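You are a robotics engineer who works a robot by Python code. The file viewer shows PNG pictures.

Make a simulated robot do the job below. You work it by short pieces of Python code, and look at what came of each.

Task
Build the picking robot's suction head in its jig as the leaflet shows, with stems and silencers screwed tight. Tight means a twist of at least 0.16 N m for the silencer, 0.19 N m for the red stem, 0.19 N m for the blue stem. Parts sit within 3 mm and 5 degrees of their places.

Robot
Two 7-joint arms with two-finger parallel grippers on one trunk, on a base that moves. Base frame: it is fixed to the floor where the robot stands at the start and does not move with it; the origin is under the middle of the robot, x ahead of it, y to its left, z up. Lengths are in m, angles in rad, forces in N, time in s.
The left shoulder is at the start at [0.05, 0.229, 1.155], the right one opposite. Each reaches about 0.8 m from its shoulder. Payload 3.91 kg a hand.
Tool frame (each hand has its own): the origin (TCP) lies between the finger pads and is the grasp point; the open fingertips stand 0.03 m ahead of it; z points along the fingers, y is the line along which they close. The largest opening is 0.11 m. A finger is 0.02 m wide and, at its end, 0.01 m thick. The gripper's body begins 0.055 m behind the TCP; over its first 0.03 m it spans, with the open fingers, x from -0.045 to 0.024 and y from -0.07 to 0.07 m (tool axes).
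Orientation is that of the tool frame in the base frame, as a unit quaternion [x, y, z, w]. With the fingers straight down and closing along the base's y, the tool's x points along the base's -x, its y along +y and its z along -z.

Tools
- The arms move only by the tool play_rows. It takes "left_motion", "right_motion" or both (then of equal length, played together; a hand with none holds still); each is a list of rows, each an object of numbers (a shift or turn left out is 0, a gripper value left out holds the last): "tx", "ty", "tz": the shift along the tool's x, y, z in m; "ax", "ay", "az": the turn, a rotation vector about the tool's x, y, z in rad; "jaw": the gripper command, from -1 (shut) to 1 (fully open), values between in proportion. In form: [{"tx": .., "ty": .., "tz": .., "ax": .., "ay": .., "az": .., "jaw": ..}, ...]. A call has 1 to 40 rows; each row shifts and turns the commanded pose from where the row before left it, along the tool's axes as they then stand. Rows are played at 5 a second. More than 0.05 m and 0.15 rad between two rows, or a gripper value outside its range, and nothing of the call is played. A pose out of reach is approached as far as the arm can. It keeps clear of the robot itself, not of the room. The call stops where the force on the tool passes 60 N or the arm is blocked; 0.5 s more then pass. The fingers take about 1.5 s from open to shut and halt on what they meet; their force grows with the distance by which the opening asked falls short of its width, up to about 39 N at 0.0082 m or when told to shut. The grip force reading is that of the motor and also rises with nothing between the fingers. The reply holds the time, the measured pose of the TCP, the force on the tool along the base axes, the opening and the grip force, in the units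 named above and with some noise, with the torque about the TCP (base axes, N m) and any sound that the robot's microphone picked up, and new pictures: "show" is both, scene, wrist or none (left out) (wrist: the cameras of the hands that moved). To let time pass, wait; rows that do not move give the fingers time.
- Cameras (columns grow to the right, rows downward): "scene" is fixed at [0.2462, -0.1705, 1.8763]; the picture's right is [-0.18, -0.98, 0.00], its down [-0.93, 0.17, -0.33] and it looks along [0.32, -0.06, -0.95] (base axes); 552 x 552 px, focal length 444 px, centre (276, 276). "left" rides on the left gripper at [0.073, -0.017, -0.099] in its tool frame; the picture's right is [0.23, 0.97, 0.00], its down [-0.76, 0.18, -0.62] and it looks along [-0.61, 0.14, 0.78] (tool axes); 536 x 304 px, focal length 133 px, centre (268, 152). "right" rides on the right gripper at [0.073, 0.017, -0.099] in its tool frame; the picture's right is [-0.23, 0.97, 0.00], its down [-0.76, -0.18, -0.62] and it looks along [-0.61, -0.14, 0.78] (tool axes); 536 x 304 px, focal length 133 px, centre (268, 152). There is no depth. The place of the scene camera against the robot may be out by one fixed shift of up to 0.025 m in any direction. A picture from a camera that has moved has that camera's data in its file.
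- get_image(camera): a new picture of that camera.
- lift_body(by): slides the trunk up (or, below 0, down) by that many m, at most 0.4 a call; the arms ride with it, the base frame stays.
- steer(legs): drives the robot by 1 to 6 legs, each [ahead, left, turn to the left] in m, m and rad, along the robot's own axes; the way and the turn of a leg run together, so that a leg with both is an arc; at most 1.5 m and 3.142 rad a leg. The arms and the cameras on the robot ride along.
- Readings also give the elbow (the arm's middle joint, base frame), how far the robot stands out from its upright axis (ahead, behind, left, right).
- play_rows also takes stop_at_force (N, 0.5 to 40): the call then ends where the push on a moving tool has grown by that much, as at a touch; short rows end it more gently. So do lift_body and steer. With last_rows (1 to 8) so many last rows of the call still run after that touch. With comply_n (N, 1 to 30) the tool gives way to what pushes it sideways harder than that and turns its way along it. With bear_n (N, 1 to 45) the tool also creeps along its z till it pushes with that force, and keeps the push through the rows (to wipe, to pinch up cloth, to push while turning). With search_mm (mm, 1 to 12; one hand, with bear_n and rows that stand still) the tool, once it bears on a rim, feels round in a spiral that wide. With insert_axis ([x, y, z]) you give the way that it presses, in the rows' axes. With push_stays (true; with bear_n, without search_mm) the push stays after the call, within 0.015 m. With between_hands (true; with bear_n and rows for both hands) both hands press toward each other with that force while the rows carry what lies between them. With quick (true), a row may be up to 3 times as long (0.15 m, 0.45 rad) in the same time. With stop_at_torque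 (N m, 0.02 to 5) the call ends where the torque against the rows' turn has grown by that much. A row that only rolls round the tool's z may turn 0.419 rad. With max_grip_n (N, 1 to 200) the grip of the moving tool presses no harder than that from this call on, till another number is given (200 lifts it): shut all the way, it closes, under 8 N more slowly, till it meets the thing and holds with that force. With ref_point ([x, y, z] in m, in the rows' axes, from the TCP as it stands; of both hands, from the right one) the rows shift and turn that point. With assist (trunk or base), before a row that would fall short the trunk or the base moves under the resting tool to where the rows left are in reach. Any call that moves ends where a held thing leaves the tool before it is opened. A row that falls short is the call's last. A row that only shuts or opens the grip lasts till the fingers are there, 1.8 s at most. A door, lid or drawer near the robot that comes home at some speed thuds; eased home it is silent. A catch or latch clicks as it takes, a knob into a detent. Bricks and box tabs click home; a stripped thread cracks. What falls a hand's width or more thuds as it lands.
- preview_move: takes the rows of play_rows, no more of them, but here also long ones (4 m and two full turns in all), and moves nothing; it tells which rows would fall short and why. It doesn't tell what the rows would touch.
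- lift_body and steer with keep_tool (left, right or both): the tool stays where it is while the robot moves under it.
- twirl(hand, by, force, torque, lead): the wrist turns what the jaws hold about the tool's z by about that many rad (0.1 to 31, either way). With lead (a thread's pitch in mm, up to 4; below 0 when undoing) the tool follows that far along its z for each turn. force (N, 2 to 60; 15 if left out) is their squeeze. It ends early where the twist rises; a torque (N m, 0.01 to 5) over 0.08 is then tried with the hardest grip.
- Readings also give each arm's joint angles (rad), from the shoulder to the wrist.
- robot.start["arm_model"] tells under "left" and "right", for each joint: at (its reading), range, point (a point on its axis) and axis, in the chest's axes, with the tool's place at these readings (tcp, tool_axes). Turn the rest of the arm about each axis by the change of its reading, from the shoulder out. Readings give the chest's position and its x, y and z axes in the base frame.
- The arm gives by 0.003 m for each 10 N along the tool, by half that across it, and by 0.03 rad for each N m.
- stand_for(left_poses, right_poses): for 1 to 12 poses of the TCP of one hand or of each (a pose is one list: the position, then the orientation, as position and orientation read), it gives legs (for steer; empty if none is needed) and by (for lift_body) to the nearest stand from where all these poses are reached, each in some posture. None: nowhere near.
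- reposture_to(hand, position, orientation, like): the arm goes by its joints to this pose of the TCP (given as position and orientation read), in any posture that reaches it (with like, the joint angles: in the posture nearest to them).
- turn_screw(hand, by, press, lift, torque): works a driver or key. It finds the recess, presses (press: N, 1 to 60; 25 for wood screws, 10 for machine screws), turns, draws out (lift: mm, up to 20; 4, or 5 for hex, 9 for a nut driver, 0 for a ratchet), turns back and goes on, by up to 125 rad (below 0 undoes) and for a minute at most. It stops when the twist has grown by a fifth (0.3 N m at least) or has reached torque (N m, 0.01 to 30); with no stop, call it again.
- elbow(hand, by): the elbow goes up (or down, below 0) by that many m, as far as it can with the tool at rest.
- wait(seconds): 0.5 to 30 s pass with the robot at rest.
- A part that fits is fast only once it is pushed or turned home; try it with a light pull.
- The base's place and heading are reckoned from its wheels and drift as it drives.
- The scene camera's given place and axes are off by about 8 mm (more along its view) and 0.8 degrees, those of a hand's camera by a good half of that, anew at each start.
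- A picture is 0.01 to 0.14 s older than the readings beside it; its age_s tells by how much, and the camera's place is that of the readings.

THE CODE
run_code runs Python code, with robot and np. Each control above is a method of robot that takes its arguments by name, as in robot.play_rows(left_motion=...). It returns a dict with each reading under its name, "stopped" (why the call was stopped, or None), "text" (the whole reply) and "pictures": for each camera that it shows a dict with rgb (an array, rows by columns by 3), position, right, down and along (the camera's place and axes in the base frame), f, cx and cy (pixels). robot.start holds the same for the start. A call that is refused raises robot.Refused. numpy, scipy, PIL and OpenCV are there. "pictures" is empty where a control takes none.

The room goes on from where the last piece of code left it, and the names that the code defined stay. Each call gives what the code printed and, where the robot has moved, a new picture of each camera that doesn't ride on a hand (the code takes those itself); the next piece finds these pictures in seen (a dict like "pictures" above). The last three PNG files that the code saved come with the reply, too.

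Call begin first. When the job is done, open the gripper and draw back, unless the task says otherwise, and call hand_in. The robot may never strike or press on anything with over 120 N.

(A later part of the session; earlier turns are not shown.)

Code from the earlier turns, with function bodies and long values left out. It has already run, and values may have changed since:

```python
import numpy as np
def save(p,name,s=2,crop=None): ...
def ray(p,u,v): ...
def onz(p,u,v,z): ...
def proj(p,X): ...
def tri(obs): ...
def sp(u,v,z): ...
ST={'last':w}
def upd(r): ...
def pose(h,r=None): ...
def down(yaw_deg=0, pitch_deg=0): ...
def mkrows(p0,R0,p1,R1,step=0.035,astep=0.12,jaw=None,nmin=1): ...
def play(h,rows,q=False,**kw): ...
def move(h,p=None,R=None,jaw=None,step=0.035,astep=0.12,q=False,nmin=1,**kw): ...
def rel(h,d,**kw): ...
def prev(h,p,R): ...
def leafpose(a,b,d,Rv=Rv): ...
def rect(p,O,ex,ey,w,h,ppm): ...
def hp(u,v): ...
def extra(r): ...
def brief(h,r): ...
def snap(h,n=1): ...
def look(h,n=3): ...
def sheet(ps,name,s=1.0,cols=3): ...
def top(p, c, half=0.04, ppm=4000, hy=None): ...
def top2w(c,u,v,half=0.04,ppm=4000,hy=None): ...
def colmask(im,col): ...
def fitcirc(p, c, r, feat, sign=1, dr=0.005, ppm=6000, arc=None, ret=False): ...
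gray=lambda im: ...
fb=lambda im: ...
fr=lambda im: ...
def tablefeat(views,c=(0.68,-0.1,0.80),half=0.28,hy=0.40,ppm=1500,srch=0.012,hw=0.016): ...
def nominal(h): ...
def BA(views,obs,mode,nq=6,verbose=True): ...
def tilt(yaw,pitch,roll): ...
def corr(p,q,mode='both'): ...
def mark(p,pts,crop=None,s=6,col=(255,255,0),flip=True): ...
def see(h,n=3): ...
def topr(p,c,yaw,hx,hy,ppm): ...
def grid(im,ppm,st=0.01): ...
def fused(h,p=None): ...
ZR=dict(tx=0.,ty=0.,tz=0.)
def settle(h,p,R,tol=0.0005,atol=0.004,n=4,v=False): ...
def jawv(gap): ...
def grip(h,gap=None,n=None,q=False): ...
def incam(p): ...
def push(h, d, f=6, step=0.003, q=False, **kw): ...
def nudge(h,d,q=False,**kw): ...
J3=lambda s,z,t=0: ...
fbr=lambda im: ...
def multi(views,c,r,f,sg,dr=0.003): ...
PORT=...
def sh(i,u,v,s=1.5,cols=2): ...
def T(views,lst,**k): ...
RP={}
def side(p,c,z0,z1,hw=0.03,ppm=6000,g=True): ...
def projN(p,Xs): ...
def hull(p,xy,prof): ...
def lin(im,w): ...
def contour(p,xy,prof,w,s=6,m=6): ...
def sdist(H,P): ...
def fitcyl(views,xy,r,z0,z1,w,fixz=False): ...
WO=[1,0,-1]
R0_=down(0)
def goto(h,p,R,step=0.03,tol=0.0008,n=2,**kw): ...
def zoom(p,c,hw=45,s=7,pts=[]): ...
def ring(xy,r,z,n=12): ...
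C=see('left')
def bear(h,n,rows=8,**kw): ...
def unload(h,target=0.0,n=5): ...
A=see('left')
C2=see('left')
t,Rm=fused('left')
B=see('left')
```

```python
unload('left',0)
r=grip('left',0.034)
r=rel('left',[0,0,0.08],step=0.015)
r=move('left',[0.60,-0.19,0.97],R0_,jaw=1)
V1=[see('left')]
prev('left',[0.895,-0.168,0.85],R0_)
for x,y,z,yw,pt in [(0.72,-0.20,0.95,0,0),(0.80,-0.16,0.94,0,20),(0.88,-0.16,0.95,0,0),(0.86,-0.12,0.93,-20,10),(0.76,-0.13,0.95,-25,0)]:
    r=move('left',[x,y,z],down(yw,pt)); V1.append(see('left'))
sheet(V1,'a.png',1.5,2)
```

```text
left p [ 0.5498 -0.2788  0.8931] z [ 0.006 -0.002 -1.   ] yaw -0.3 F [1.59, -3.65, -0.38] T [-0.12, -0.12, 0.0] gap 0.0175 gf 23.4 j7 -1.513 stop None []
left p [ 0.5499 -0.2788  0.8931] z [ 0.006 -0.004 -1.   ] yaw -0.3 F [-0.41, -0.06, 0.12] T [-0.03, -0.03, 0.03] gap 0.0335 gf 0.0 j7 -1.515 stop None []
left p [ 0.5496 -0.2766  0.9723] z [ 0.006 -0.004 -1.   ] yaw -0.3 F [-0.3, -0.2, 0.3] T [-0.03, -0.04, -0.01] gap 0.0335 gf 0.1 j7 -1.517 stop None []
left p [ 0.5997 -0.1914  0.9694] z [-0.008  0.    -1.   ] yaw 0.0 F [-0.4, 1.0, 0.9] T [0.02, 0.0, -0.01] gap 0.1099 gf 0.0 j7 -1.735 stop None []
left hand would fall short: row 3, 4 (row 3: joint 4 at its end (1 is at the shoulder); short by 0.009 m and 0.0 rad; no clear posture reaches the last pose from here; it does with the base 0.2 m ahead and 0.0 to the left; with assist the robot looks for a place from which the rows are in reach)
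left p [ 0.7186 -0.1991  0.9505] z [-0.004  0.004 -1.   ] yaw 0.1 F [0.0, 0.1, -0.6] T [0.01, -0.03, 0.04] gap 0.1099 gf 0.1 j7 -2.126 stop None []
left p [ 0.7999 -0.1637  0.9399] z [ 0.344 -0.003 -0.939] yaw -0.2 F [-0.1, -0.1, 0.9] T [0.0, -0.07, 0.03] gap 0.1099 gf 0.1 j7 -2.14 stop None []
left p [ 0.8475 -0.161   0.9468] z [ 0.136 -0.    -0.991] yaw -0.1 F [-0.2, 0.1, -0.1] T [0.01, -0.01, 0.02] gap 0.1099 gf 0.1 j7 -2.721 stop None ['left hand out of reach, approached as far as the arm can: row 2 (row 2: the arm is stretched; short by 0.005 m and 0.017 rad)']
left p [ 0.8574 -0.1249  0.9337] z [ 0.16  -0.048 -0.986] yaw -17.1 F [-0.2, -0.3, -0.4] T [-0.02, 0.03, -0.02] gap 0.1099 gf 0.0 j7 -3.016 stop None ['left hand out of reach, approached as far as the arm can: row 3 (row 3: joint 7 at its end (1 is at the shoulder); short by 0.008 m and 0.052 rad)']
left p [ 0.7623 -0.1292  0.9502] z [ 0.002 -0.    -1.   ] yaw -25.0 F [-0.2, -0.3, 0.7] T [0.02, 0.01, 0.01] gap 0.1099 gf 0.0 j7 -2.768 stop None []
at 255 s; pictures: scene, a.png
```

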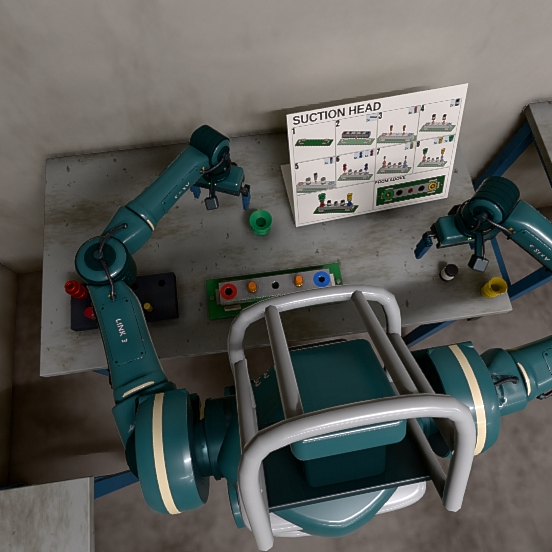

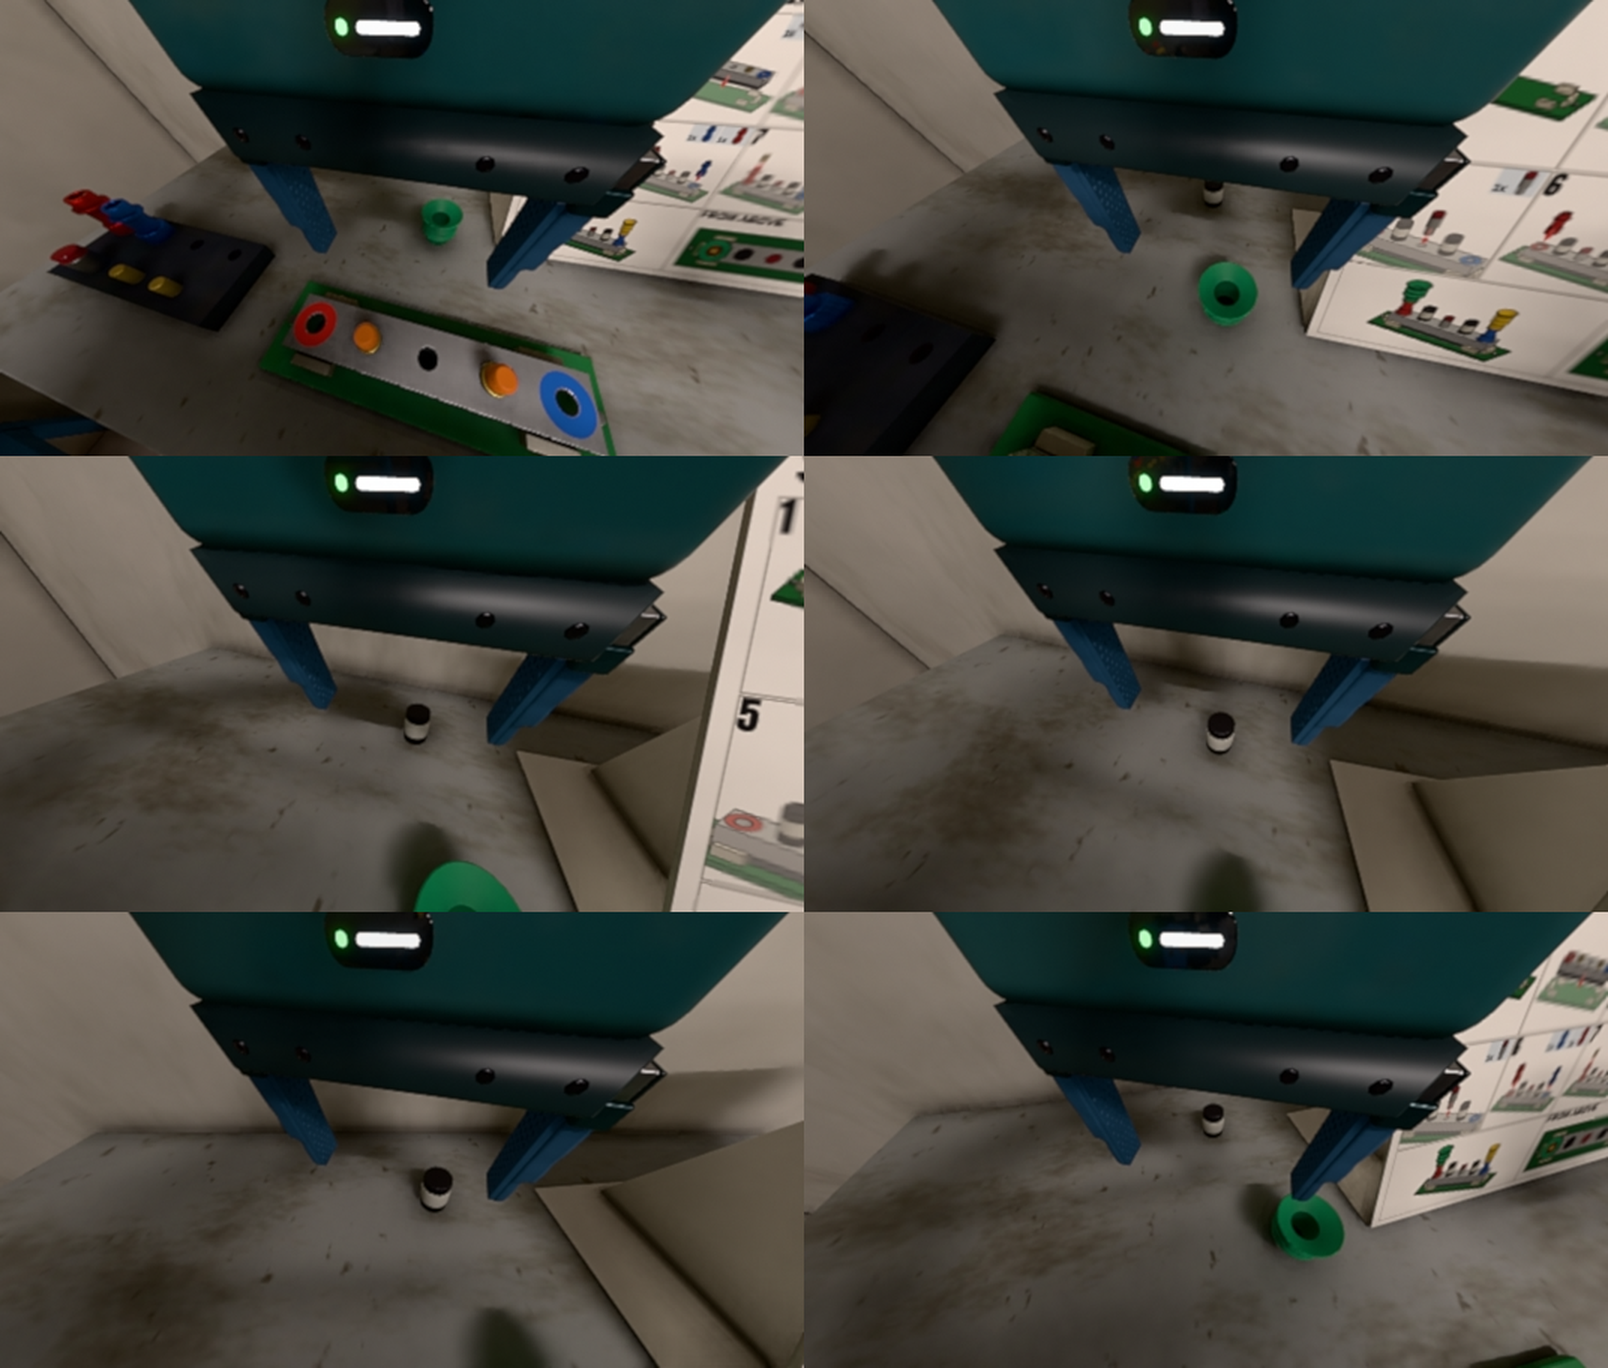

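```python
S1top,e=T(V1,[(2,418,712),(3,1221,722),(4,437,1177),(5,1213,1112)]);print(S1top,e)
Gtop,e=T(V1,[(0,442,213),(1,1228,288),(5,1308,1227)]);print(Gtop,e)
r=move('left',[0.62,0.05,1.02],R0_)
V2=[]
for x,y,z,yw,pt in [(0.52,-0.62,0.96,0,0),(0.48,-0.66,0.96,0,15),(0.56,-0.70,0.97,0,0),(0.52,-0.62,0.94,-70,0),(0.52,-0.58,0.93,-90,20),(0.50,-0.68,0.96,-130,0)]:
    r=move('right',[x,y,z],down(yw,pt)); V2.append(see('right'))
sheet(V2,'a.png',1.5,2)
sheet([side(V1[i],S1top,0.785,0.865,0.03,5000) for i in (2,3,4,5)]+[side(V1[i],Gtop,0.785,0.865,0.03,5000) for i in (0,)],'b.png',1,5)
```

```text
[ 0.9023 -0.1669  0.8396] [array([ 0.2, -0.1]), array([-0.6, -0.3]), array([-0.2, -0.5]), array([0.5, 0.6])]
[ 0.725  -0.215   0.8556] [array([ 0.8, -0.7]), array([ 1.2, -1. ]), array([-1.3,  3. ])]
left p [0.6196 0.0493 1.021 ] z [ 0.006  0.    -1.   ] yaw 0.5 F [0.3, 0.1, 0.2] T [0.02, 0.02, -0.02] gap 0.1099 gf 0.0 j7 -2.271 stop None []
right p [ 0.5201 -0.6206  0.9602] z [ 0.004  0.    -1.   ] yaw 0.1 F [0.3, 0.0, 0.0] T [-0.01, -0.02, -0.01] gap 0.1102 gf 0.1 j7 -2.59 stop None []
right p [ 0.479  -0.6611  0.9589] z [ 0.25   0.001 -0.968] yaw 0.2 F [-1.2, 0.1, 0.2] T [0.0, -0.03, -0.01] gap 0.1102 gf 0.1 j7 -2.765 stop None []
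right p [ 0.5594 -0.703   0.9704] z [ 0.002  0.004 -1.   ] yaw -0.3 F [0.1, 0.2, -0.1] T [-0.05, -0.02, 0.03] gap 0.1102 gf 0.0 j7 -2.876 stop None []
right p [ 0.5203 -0.6168  0.9386] z [-0.002 -0.006 -1.   ] yaw -70.2 F [1.0, -0.1, 0.5] T [0.0, 0.03, 0.03] gap 0.1102 gf 0.2 j7 -1.34 stop None []
right p [ 0.52   -0.5797  0.929 ] z [ 0.001 -0.344 -0.939] yaw -90.2 F [0.6, 0.0, 0.0] T [0.03, 0.02, 0.02] gap 0.1102 gf 0.0 j7 -0.625 stop None []
right p [ 0.5011 -0.6783  0.9596] z [ 0.003  0.004 -1.   ] yaw -129.8 F [-0.3, -0.1, 0.1] T [0.0, 0.01, 0.03] gap 0.1102 gf 0.0 j7 -0.538 stop None []
at 271 s; pictures: scene, a.png, b.png
```

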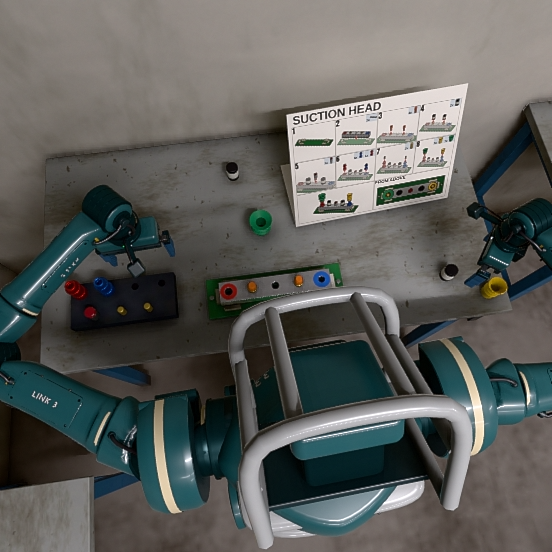

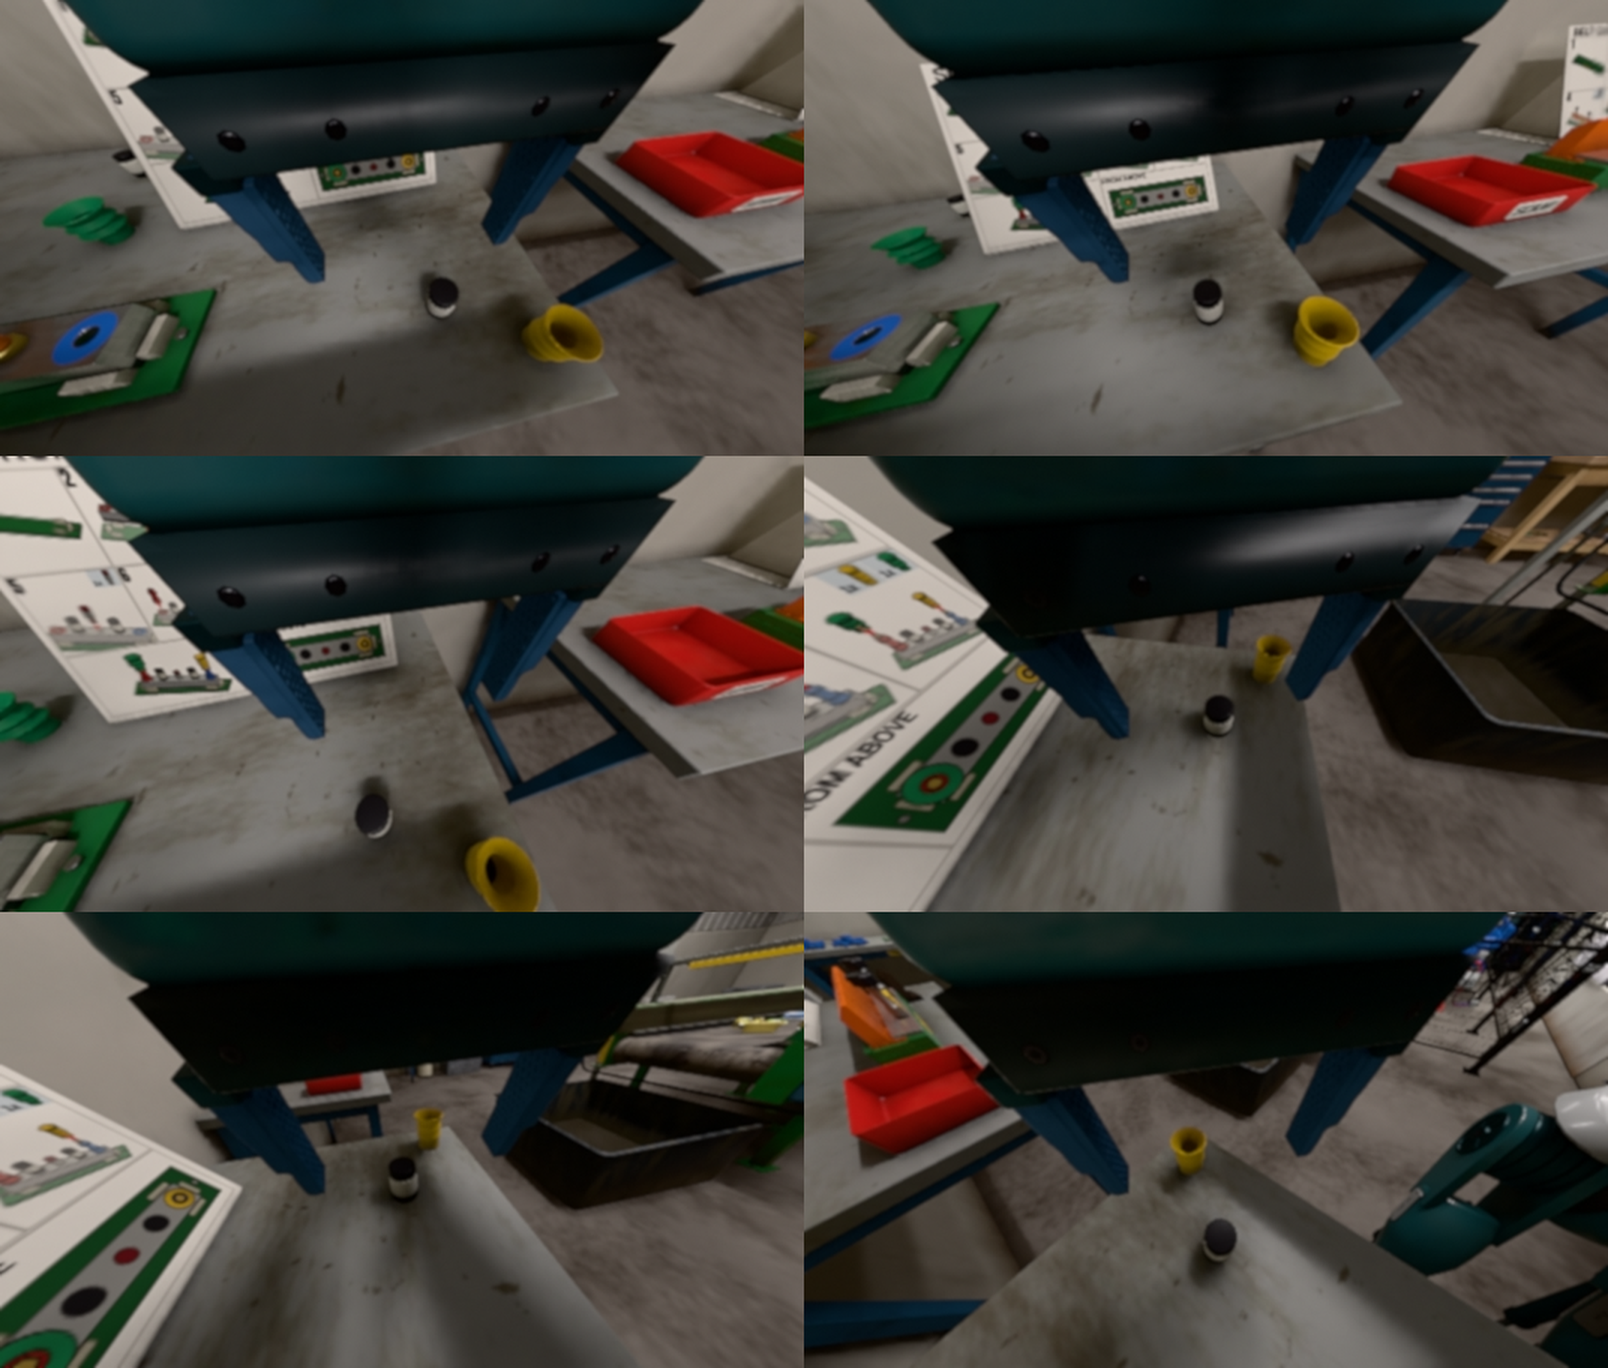

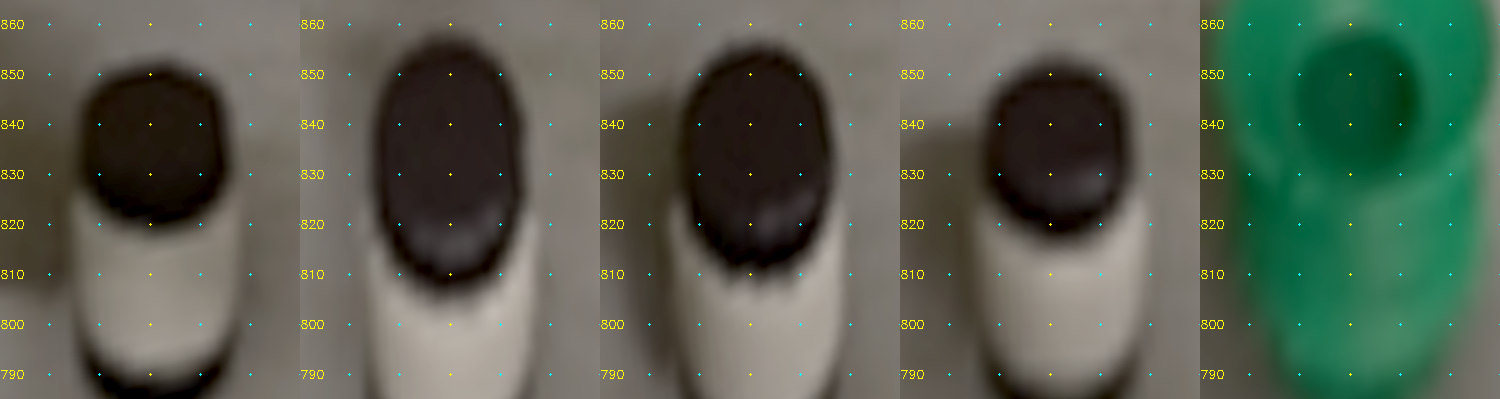

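```python
S2top,e=T(V2,[(0,443,290),(1,1208,291),(2,373,814),(3,1218,708),(4,402,1167),(5,1220,1236)]);print(S2top,e)
Ytop,e=T(V2,[(0,573,333),(1,1328,321),(3,1272,646),(4,429,1114),(5,1189,1139)]);print(Ytop,e)
WK=[-1,-1,-1]
f2_,e=fitcyl(V2,S2top[:2],0.015,0.831,0.840,WK);print(f2_,e)
f1_,e=fitcyl(V1[2:],S1top[:2],0.015,0.831,0.840,WK);print(f1_,e)
sheet([side(V2[i],f2_,0.78,0.865,0.03,4400) for i in range(6)]+[side(V2[i],Ytop,0.79,0.875,0.03,4400) for i in range(6)],'b.png',1,6)
```

```text
[ 0.5178 -0.658   0.8436] [array([-0.3, -0.8]), array([ 0.4, -0.4]), array([0.6, 0.7]), array([-0.2,  0.2]), array([0.5, 0.2]), array([0.5, 0.2])]
[ 0.4549 -0.748   0.8575] [array([0.5, 0.6]), array([0.1, 0.5]), array([-1.5, -0.1]), array([ 0.2, -0.2]), array([ 0.5, -0.3])]
[ 0.519  -0.6577  0.0158  0.8391  0.8431] 0.68
[ 0.9042 -0.1618  0.0208  0.8328  0.8328] 1.43
at 271 s; pictures: b.png
```

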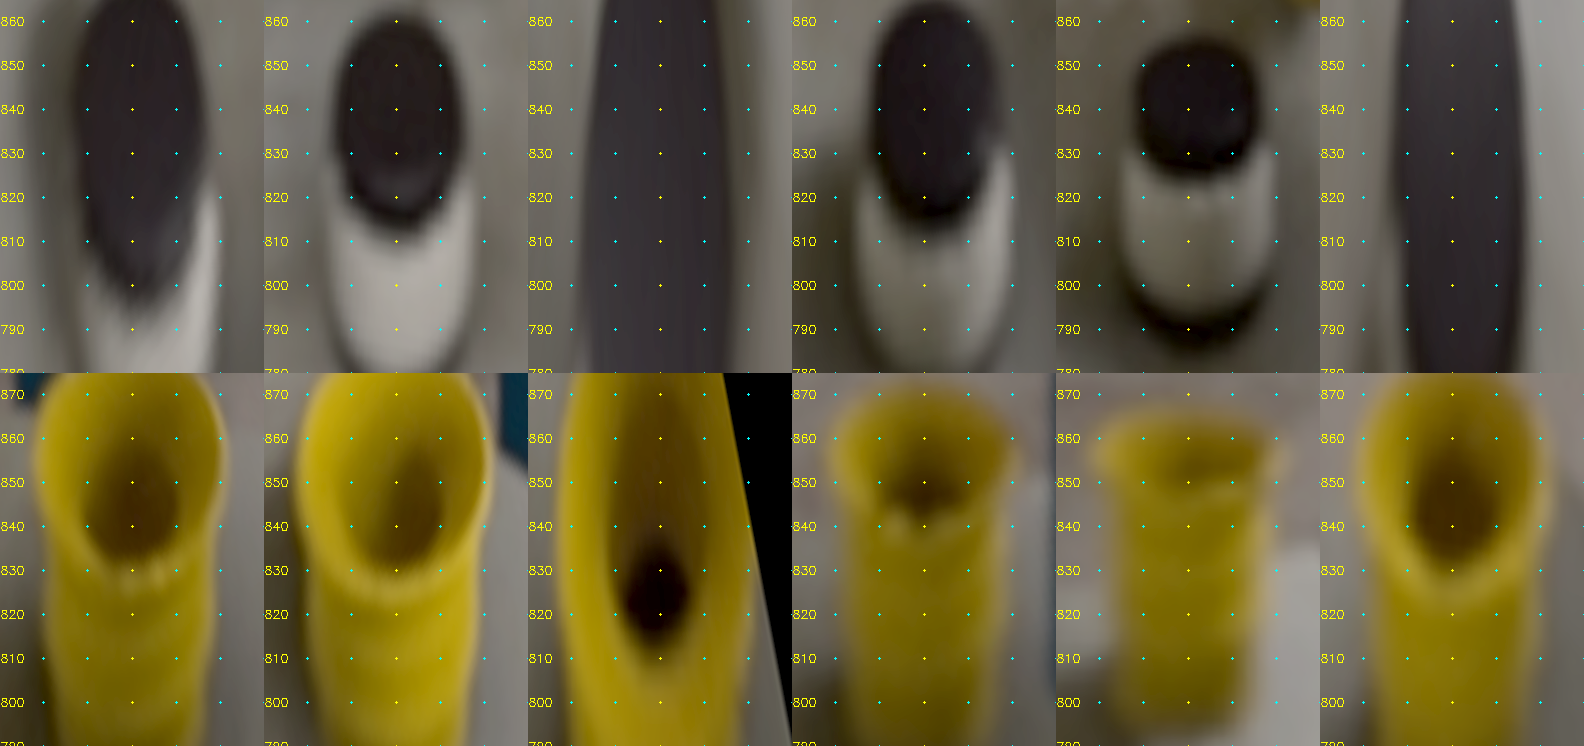

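```python
S2=np.array([0.518,-0.658]); Rs=down(-20)
r=move('right',[*S2,0.95],Rs,jaw=jawv(0.06))
goto('right',[*S2,0.885],Rs)
A=see('right')
goto('right',[*S2,0.843],Rs,step=0.008,stop_at_force=4)
B=see('right'); print(fused('right')[0])
for p in (A,B): print(fitcirc(p,[*S2,0.841],0.0145,gray,-1,0.003,arc=(-120,80)))
sheet([zoom(p,[*S2,0.83],45,7,ring(S2,0.0145,0.841)+ring(S2,0.016,0.80)) for p in (A,B)],'a.png',1,2)
```

```text
right p [ 0.5178 -0.6589  0.95  ] z [ 0.003 -0.005 -1.   ] yaw -19.9 F [-1.0, 1.0, -0.3] T [-0.02, 0.0, 0.01] gap 0.0605 gf 0.0 j7 -2.374 stop None []
right settled err mm [-0.  -1.   0.2] mrad [3.8 0.5 6. ] it 2
right settled err mm [-0.3  0.  -1.1] mrad [ 0.3  3.4 -0.7] it 2
[ 0.5182 -0.6581  0.844 ]
(array([ 0.5193, -0.6589,  0.841 ]), np.float64(0.015261226795324812), np.float64(0.21344561082784858))
(array([ 0.5197, -0.6597,  0.841 ]), np.float64(0.01579913578282309), np.float64(0.13135591501711208))
at 281 s; pictures: scene, a.png
```

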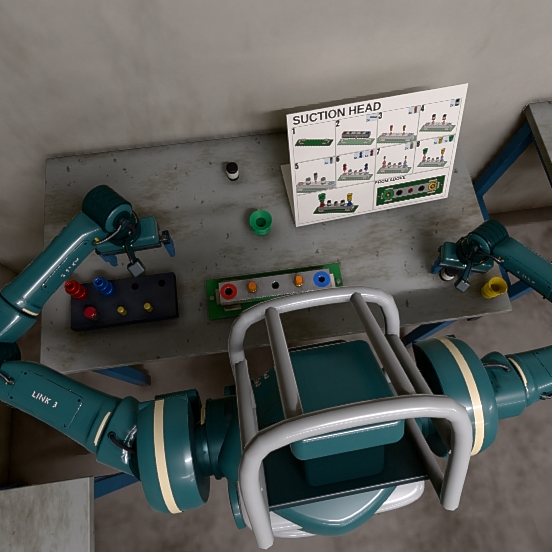

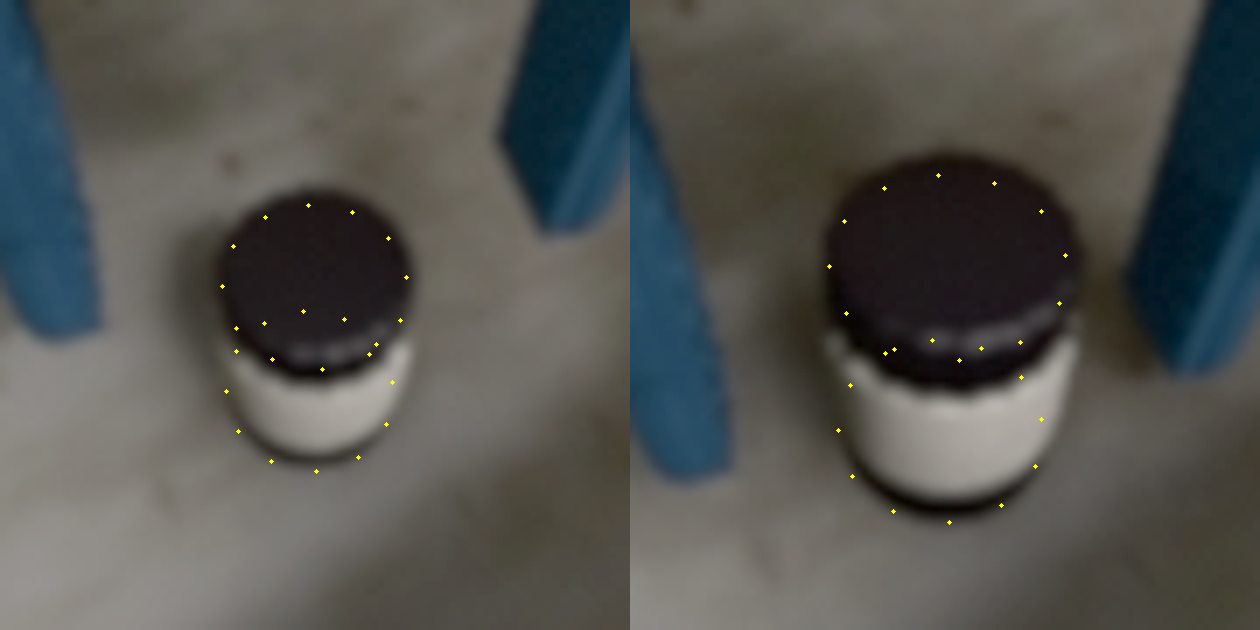

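```python
def roll(h,a,step=0.2,**kw):
    n=int(np.ceil(abs(a)/step)); return play(h,[dict(az=a/n) for i in range(n)]+[ZR],**kw)
r=grip('right',None,10)
r=grip('right',0.05)
r=roll('right',np.pi/2)
r=grip('right',None,25)
B=see('right');Bi=incam(B)
print(fitcirc(Bi,[0,0,-0.001],0.0150,gray,-1,0.003,arc=(-50,50)))
r=push('right',[0,0,0.02],10,step=0.005)
r=rel('right',[0,0,0.10])
C=see('right');Ci=incam(C)
sheet([zoom(p,[0,0,-0.015],45,7,ring([0,0],0.015,-0.001)+ring([0,0],0.016,-0.044)) for p in (Bi,Ci)],'a.png',1,2)
```

```text
right p [ 0.5192 -0.6578  0.842 ] z [ 0.002 -0.    -1.   ] yaw -20.0 F [-0.11, -0.03, -0.05] T [0.02, 0.0, 0.0] gap 0.0312 gf 11.0 j7 -2.344 stop None []
right p [ 0.5192 -0.6578  0.842 ] z [ 0.002 -0.    -1.   ] yaw -20.0 F [-0.1, -0.06, -0.28] T [0.0, -0.03, 0.01] gap 0.0499 gf 0.0 j7 -2.344 stop None []
right p [ 0.5195 -0.6597  0.8436] z [ 0.003  0.002 -1.   ] yaw -110.1 F [0.4, 0.8, -0.1] T [0.0, -0.03, 0.0] gap 0.0499 gf 0.1 j7 -0.78 stop None []
right p [ 0.5195 -0.6597  0.8436] z [ 0.003  0.002 -1.   ] yaw -109.6 F [0.01, -0.09, -0.03] T [0.02, -0.01, 0.02] gap 0.0309 gf 23.2 j7 -0.787 stop None []
(array([ 0.0044, -0.0015, -0.001 ]), np.float64(0.013613733963103405), np.float64(0.13667214629600222))
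right p [ 0.52   -0.6597  0.8632] z [ 0.     0.003 -1.   ] yaw -109.6 F [0.3, 0.4, 0.1] T [0.02, -0.03, -0.03] gap 0.0309 gf 23.0 j7 -0.792 stop None []
right p [ 0.5184 -0.6591  0.9632] z [ 0.     0.003 -1.   ] yaw -109.6 F [1.4, 0.3, 0.3] T [0.0, 0.02, 0.0] gap 0.0309 gf 23.0 j7 -0.81 stop None []
at 292 s; pictures: scene, a.png
```

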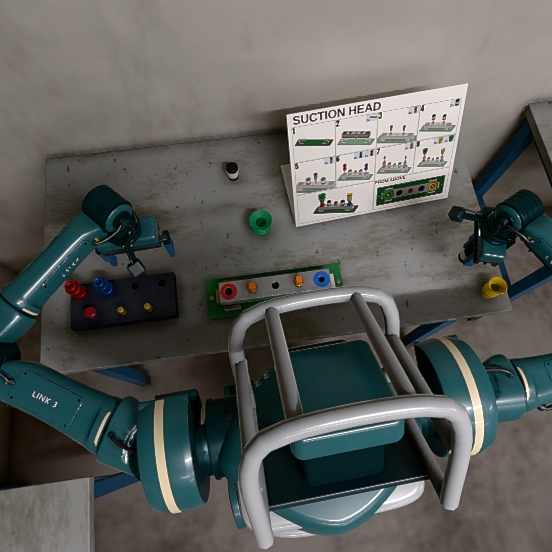

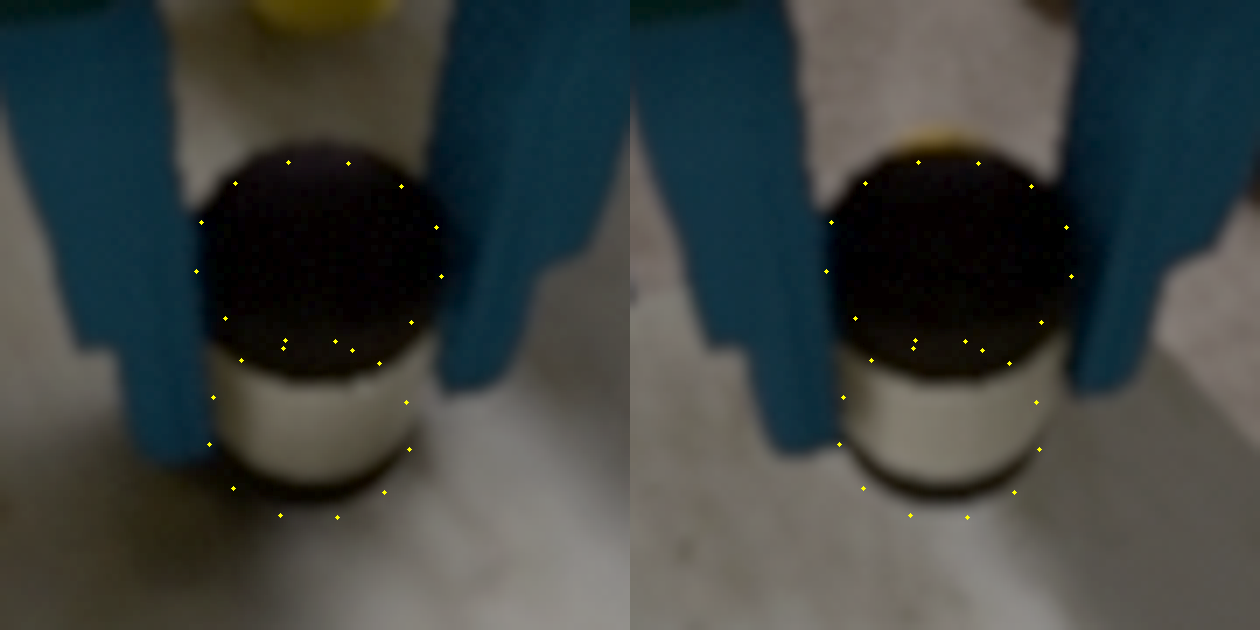

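```python
W2=[]
for x,y,z,yw in [(0.56,-0.40,0.98,-60),(0.59,-0.30,0.96,0),(0.58,-0.22,0.96,0),(0.56,-0.33,0.96,-80)]:
    r=move('right',[x,y,z],down(yw)); W2.append(see('right'))
for p in W2[1:]:
    print('blue',fitcirc(p,[*PORT['blue'],0.8495],0.0195,fb,1,0.003),'red',fitcirc(p,[*PORT['red'],0.8495],0.0195,fr,1,0.003)[0],'mid',fitcirc(p,[*PORT['mid'],0.8495],0.008,gray,-1,0.003)[0])
sheet(W2,'a.png',1.5,2)
print(PORT)
```

```text
right p [ 0.5603 -0.4002  0.9801] z [-0.003 -0.005 -1.   ] yaw -60.4 F [-0.1, 0.5, -0.2] T [0.01, -0.03, 0.01] gap 0.0309 gf 23.1 j7 -0.843 stop None []
right p [ 0.593  -0.2992  0.9597] z [-0.002 -0.    -1.   ] yaw 0.3 F [1.2, 0.5, 0.1] T [0.03, -0.02, -0.03] gap 0.0309 gf 22.7 j7 -1.787 stop None []
right p [ 0.5812 -0.2208  0.9616] z [ 0.002 -0.002 -1.   ] yaw 0.1 F [0.1, 0.4, 0.4] T [0.02, -0.01, 0.01] gap 0.0309 gf 23.6 j7 -1.658 stop None []
right p [ 0.5594 -0.3305  0.9609] z [ 0.006 -0.002 -1.   ] yaw -80.2 F [0.1, -0.3, -0.5] T [0.02, 0.02, -0.02] gap 0.0309 gf 23.0 j7 -0.339 stop None []
blue (array([ 0.5482, -0.3361,  0.8495]), np.float64(0.019498702988518454), np.float64(0.2199773026021392)) red [ 0.5574 -0.1093  0.8495] mid [ 0.5528 -0.2225  0.8495]
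blue (array([ 0.548 , -0.3365,  0.8495]), np.float64(0.019673300419607725), np.float64(0.3196588809594548)) red [ 0.5572 -0.1082  0.8495] mid [ 0.5523 -0.2223  0.8495]
code13:16: RuntimeWarning: invalid value encountered in divide
  g=-np.gradient(prof,axis=1); k=g.argmax(1); w=g.max(1); w=np.clip(w/np.median(w),0,1)
Traceback (most recent call last):
  File "code46", line 6, in <module>
    print('blue',fitcirc(p,[*PORT['blue'],0.8495],0.0195,fb,1,0.003),'red',fitcirc(p,[*PORT['red'],0.8495],0.0195,fr,1,0.003)[0],'mid',fitcirc(p,[*PORT['mid'],0.8495],0.008,gray,-1,0.003)[0])
                                                                           ~~~~~~~^^^^^^^^^^^^^^^^^^^^^^^^^^^^^^^^^^^^^^^^^^^
  File "code13", line 18, in fitcirc
    s=least_squares(lambda q:(np.hypot(P[:,0]-q[0],P[:,1]-q[1])-q[2])*w*1000,[0,0,r],loss='cauchy',f_scale=0.3)
ValueError: Residuals are not finite in the initial point.
at 302 s; pictures: scene
```

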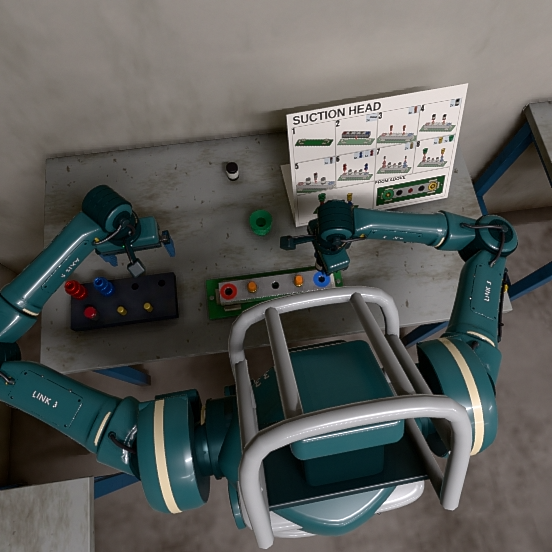

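```python
tg=PORT['b2']+[0.0006-0.0015,-0.0008]
r=move('right',[*tg,0.96],R0_)
goto('right',[*tg,0.930],R0_,step=0.01,tol=0.0006,n=3)
A=see('right')
r=push('right',[0,0,-0.038],4,step=0.002)
B=see('right');brief('right',ST['last'])
sheet([zoom(p,[*PORT['b2'],0.88],45,7,ring(PORT['b2'],0.016,0.8495)) for p in (A,B)],'a.png',1,2)
```

```text
right p [ 0.5495 -0.2798  0.9589] z [ 0.002 -0.004 -1.   ] yaw -0.1 F [-0.2, -0.2, 0.6] T [0.01, -0.03, -0.02] gap 0.0309 gf 23.0 j7 -1.616 stop None []
right settled err mm [-0.9  0.8  0.2] mrad [-1.8 -5.6 -3. ] it 3
right p [ 0.5483 -0.279   0.9019] z [-0.006 -0.002 -1.   ] yaw -0.2 F [-0.9, -0.3, 0.9] T [0.02, -0.03, 0.01] gap 0.0309 gf 23.2 j7 -1.642 stop stopped in row 17 (right hand): the force on the tool changed by as much as was asked; the commanded pose now lies on the row's line, as far along as the tool got ["stopped in row 17 (right hand): the force on the tool changed by as much as was asked; the commanded pose now lies on the row's line, as far along as the tool got"]
right p [ 0.5483 -0.279   0.9019] z [-0.006 -0.002 -1.   ] yaw -0.2 F [-0.34, -0.48, -0.03] T [0.02, 0.01, -0.01] gap 0.0309 gf 23.4 j7 -1.642 stop None []
at 312 s; pictures: scene, a.png
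```

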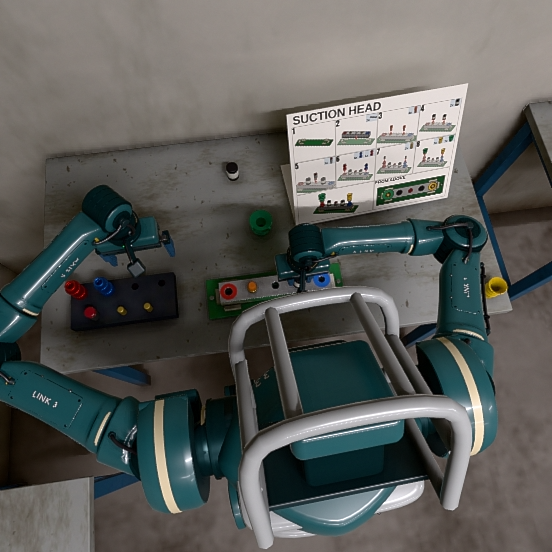

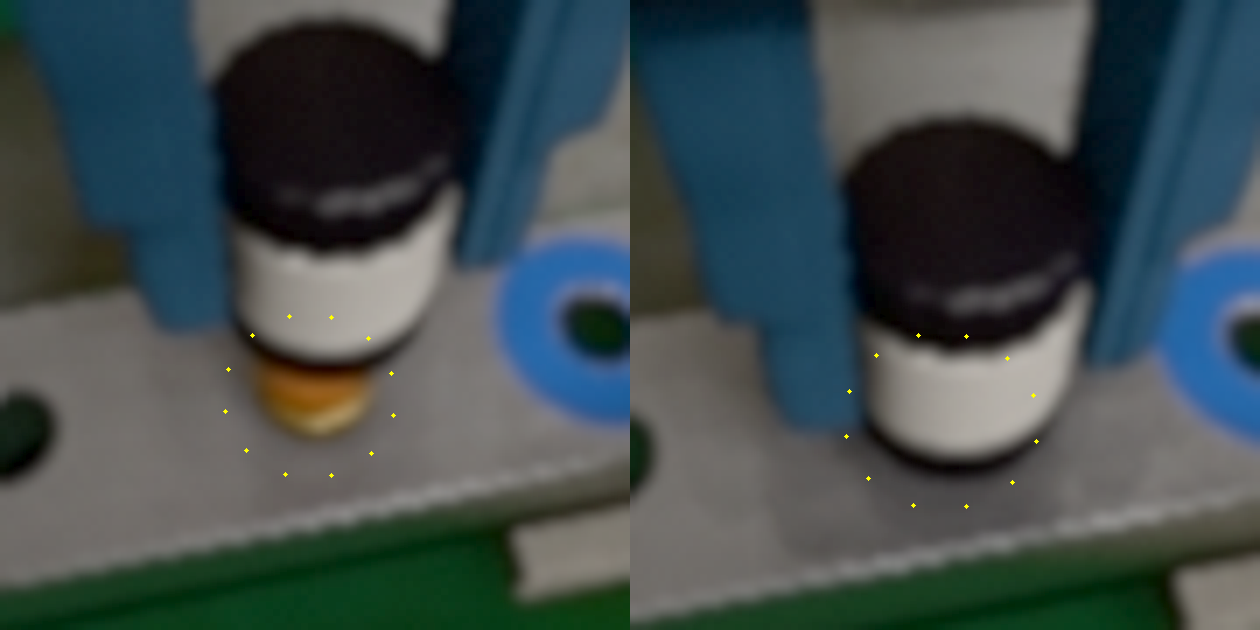

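```python
r=bear('right',8,3,search_mm=3); print(r['text'])
```

```text
right p [ 0.5505 -0.2776  0.8999] z [-0.004 -0.002 -1.   ] yaw 0.3 F [0.12, -0.3, 7.74] T [-0.05, 0.06, 0.02] gap 0.0308 gf 23.5 j7 -1.658 stop stopped in row 3 (right hand): it sank and bears again, or is held from two sides; the commanded pose is now the measured one ['the right tool went since the first touch: [0.0028, 0.0002, -0.0014]', 'stopped in row 3 (right hand): it sank and bears again, or is held from two sides; the commanded pose is now the measured one']
clock: 320.7
left_position: [0.6189, 0.0495, 1.0205]
left_orientation: [-0.003, 1.0, 0.001, -0.001]
left_ft_force: [-0.1, 0.5, -0.3]
left_mean force: [0.11, 0.07, 0.02]
left_torque: [0.01, -0.03, 0.0]
left_finger_gap: 0.1099
left_finger_force: 0.0
left_joint angles: [1.737, 1.04, -1.587, 1.89, -1.45, 1.667, -2.276]
left_elbow: [0.4095, 0.2629, 1.1774]
right_position: [0.5505, -0.2776, 0.8999]
right_orientation: [-0.003, 1.0, -0.001, -0.002]
right_ft_force: [-1.4, -3.7, 0.0]
right_mean force: [0.12, -0.3, 7.74]
right_torque: [-0.05, 0.06, 0.02]
right_finger_gap: 0.0308
right_finger_force: 23.5
right_joint angles: [1.286, 0.466, -1.471, 1.983, -1.81, 1.646, -1.658]
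right_elbow: [0.5104, -0.5744, 1.0741]
right joints allow a turn about the tool's z of: [4.712, -1.396]
the right tool went since the first touch: [0.0028, 0.0002, -0.0014]
trunk travel left (down, up): [-0.372, 0.131]
robot x, y, heading: [0.1897, -0.2232, 0.001]
stands out: [0.48, 0.295, 0.549, 0.408]
chest position: [0.1848, -0.2237, 1.1517]
chest axes: [[1.0, -0.0058, 0.0002], [0.0058, 1.0, 0.0005], [-0.0002, -0.0005, 1.0]]
stopped in row 3 (right hand): it sank and bears again, or is held from two sides; the commanded pose is now the measured one
at 321 s; pictures: scene
```

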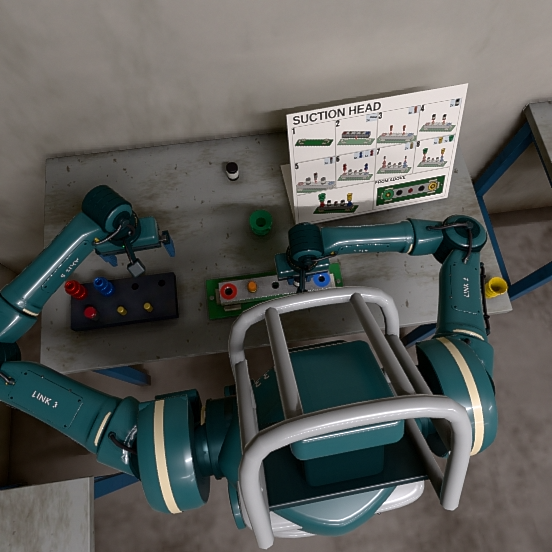

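```python
for i in range(3):
    r=play('right',[dict(az=0.15) for k in range(8)],bear_n=5,stop_at_torque=0.15)
    if r['stopped']: break
B=see('right');brief('right',ST['last'])
sheet([zoom(B,[*PORT['b2'],0.88],45,7,ring(PORT['b2'],0.016,0.8495))],'a.png',1,1)
```

```text
right p [ 0.5508 -0.2771  0.8995] z [-0.002  0.001 -1.   ] yaw -68.1 F [-0.1, -2.1, 5.1] T [-0.02, 0.04, 0.02] gap 0.0308 gf 22.4 j7 -0.482 stop None []
right p [ 0.5512 -0.2793  0.8994] z [-0.002 -0.001 -1.   ] yaw -136.8 F [-1.3, -1.0, 4.9] T [-0.02, 0.03, 0.06] gap 0.0308 gf 22.8 j7 0.684 stop None []
right p [ 0.5513 -0.2798  0.899 ] z [-0.002 -0.002 -1.   ] yaw 154.6 F [1.3, -3.5, 4.6] T [0.04, 0.03, 0.04] gap 0.0308 gf 22.3 j7 1.827 stop None []
right p [ 0.5513 -0.2798  0.899 ] z [-0.002  0.    -1.   ] yaw 154.5 F [0.92, -4.41, 4.57] T [0.09, 0.03, 0.04] gap 0.0308 gf 23.0 j7 1.829 stop None []
at 327 s; pictures: scene, a.png
```

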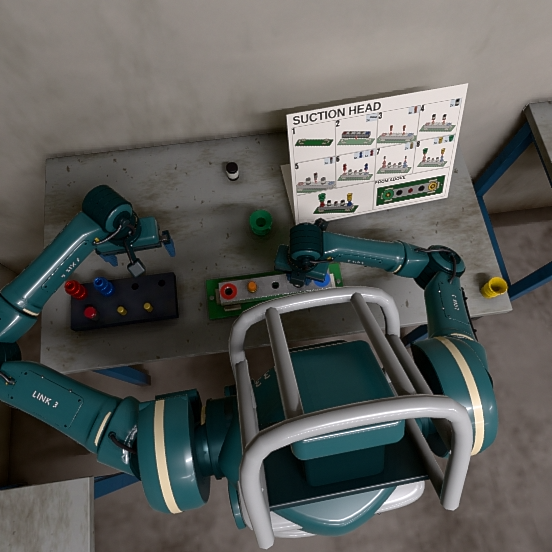

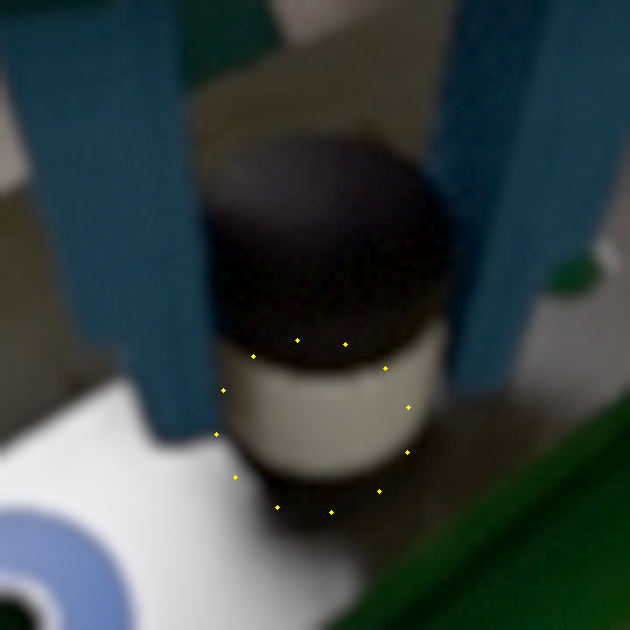

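```python
r=upd(robot.twirl(hand='right',by=12.0,force=15,torque=0.23,lead=1.5)); brief('right',r)
```

```text
right p [ 0.551  -0.279   0.8955] z [-0.008  0.006 -1.   ] yaw -173.8 F [0.03, 0.22, 0.15] T [0.02, 0.0, 0.02] gap 0.0479 gf 0.1 j7 1.328 stop None ['fingers rolled: 12.008', 'strokes: 5']
at 374 s; pictures: scene
```

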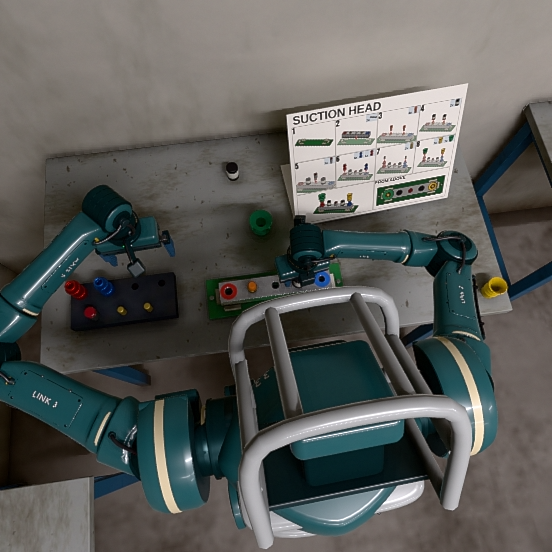

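```python
B2=see('right')
r=upd(robot.twirl(hand='right',by=20.0,force=15,torque=0.23,lead=1.5)); brief('right',r)
B3=see('right')
sheet([zoom(incam(p),[0,0,-0.015],38,7,ring([0,0],0.015,-0.001)+ring([0,0],0.016,-0.044)) for p in (B,B2,B3)],'a.png',1,3)
```

```text
right p [ 0.5515 -0.2784  0.8963] z [-0.002 -0.001 -1.   ] yaw -123.5 F [-0.04, -0.1, 0.15] T [0.0, -0.01, 0.04] gap 0.0475 gf 0.1 j7 0.483 stop the twist at the wrist rose to the torque asked for ['fingers rolled: 3.264', 'strokes: 3', 'stopped: the twist at the wrist rose to the torque asked for']
at 399 s; pictures: scene, a.png
```

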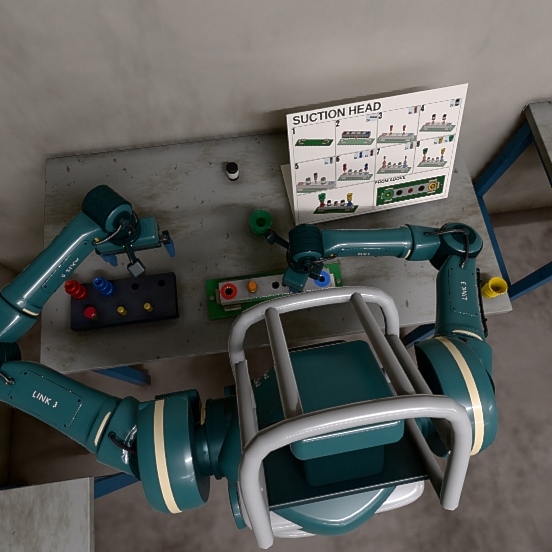

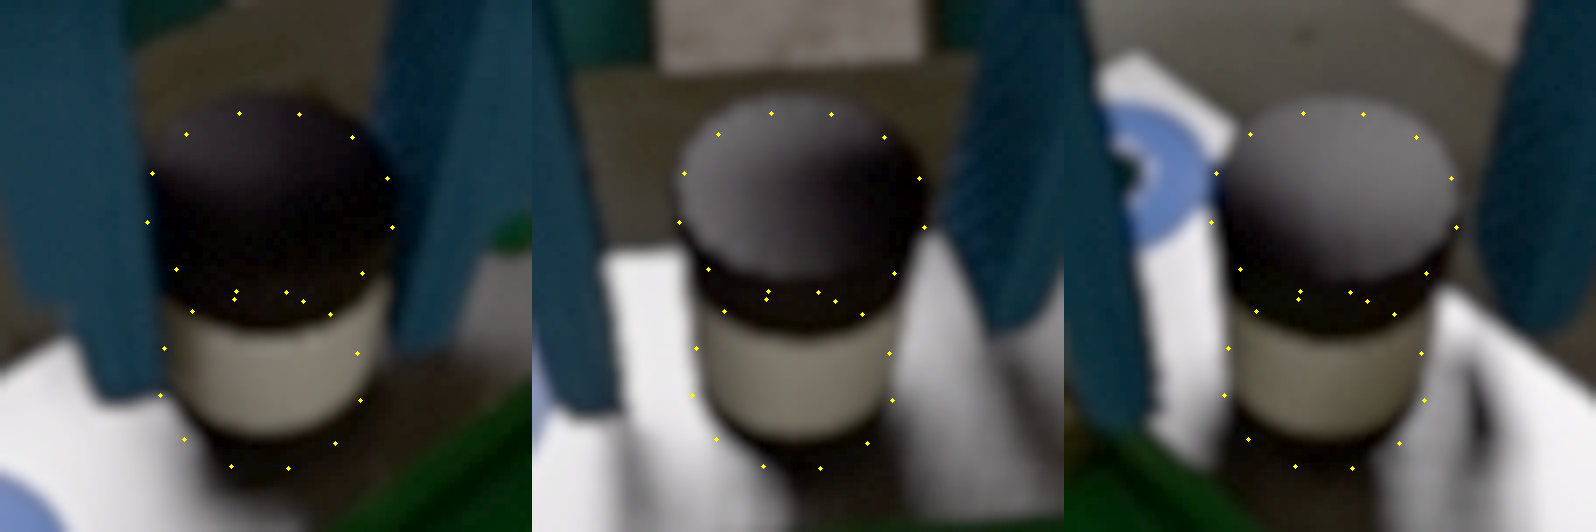

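```python
def meanT(h,n=4):
    return np.mean([upd(robot.wait(seconds=0.5))[h+'_torque'][2] for i in range(n)])
def yawof(h):
    x=pose(h)[1].apply([-1,0,0]); return np.arctan2(x[1],x[0])
def torquetest(h,goal,step=0.012,nmax=25):
    t0=meanT(h); r=grip(h,None,200); y0=yawof(h); log=[]; tot=0
    for i in range(nmax):
        r=play(h,[dict(az=step),ZR],q=True); tot+=step
        t=(r[h+'_torque'][2]+meanT(h,2)*2)/3-t0
        log.append((round(tot,3),round(float(-(yawof(h)-y0)),3),round(float(t),3)))
        if extra(r): print(extra(r))
        if t>=goal: break
    print('t0',t0,log); print('held',meanT(h)-t0); brief(h,ST['last'])
torquetest('right',0.21)
```

```text
right p [ 0.5515 -0.2784  0.8963] z [-0.002 -0.001 -1.   ] yaw -123.5 F [0.06, -0.1, -0.01] T [0.01, 0.03, -0.02] gap 0.0311 gf 39.0 j7 0.483 stop None []
t0 -0.0175 [(0.012, -0.0, 0.244)]
held 0.24
right p [ 0.5515 -0.2784  0.8963] z [-0.002 -0.001 -1.   ] yaw -123.5 F [0.38, -0.29, 0.22] T [0.0, 0.0, 0.24] gap 0.0311 gf 38.9 j7 0.485 stop None []
at 406 s; pictures: scene
```

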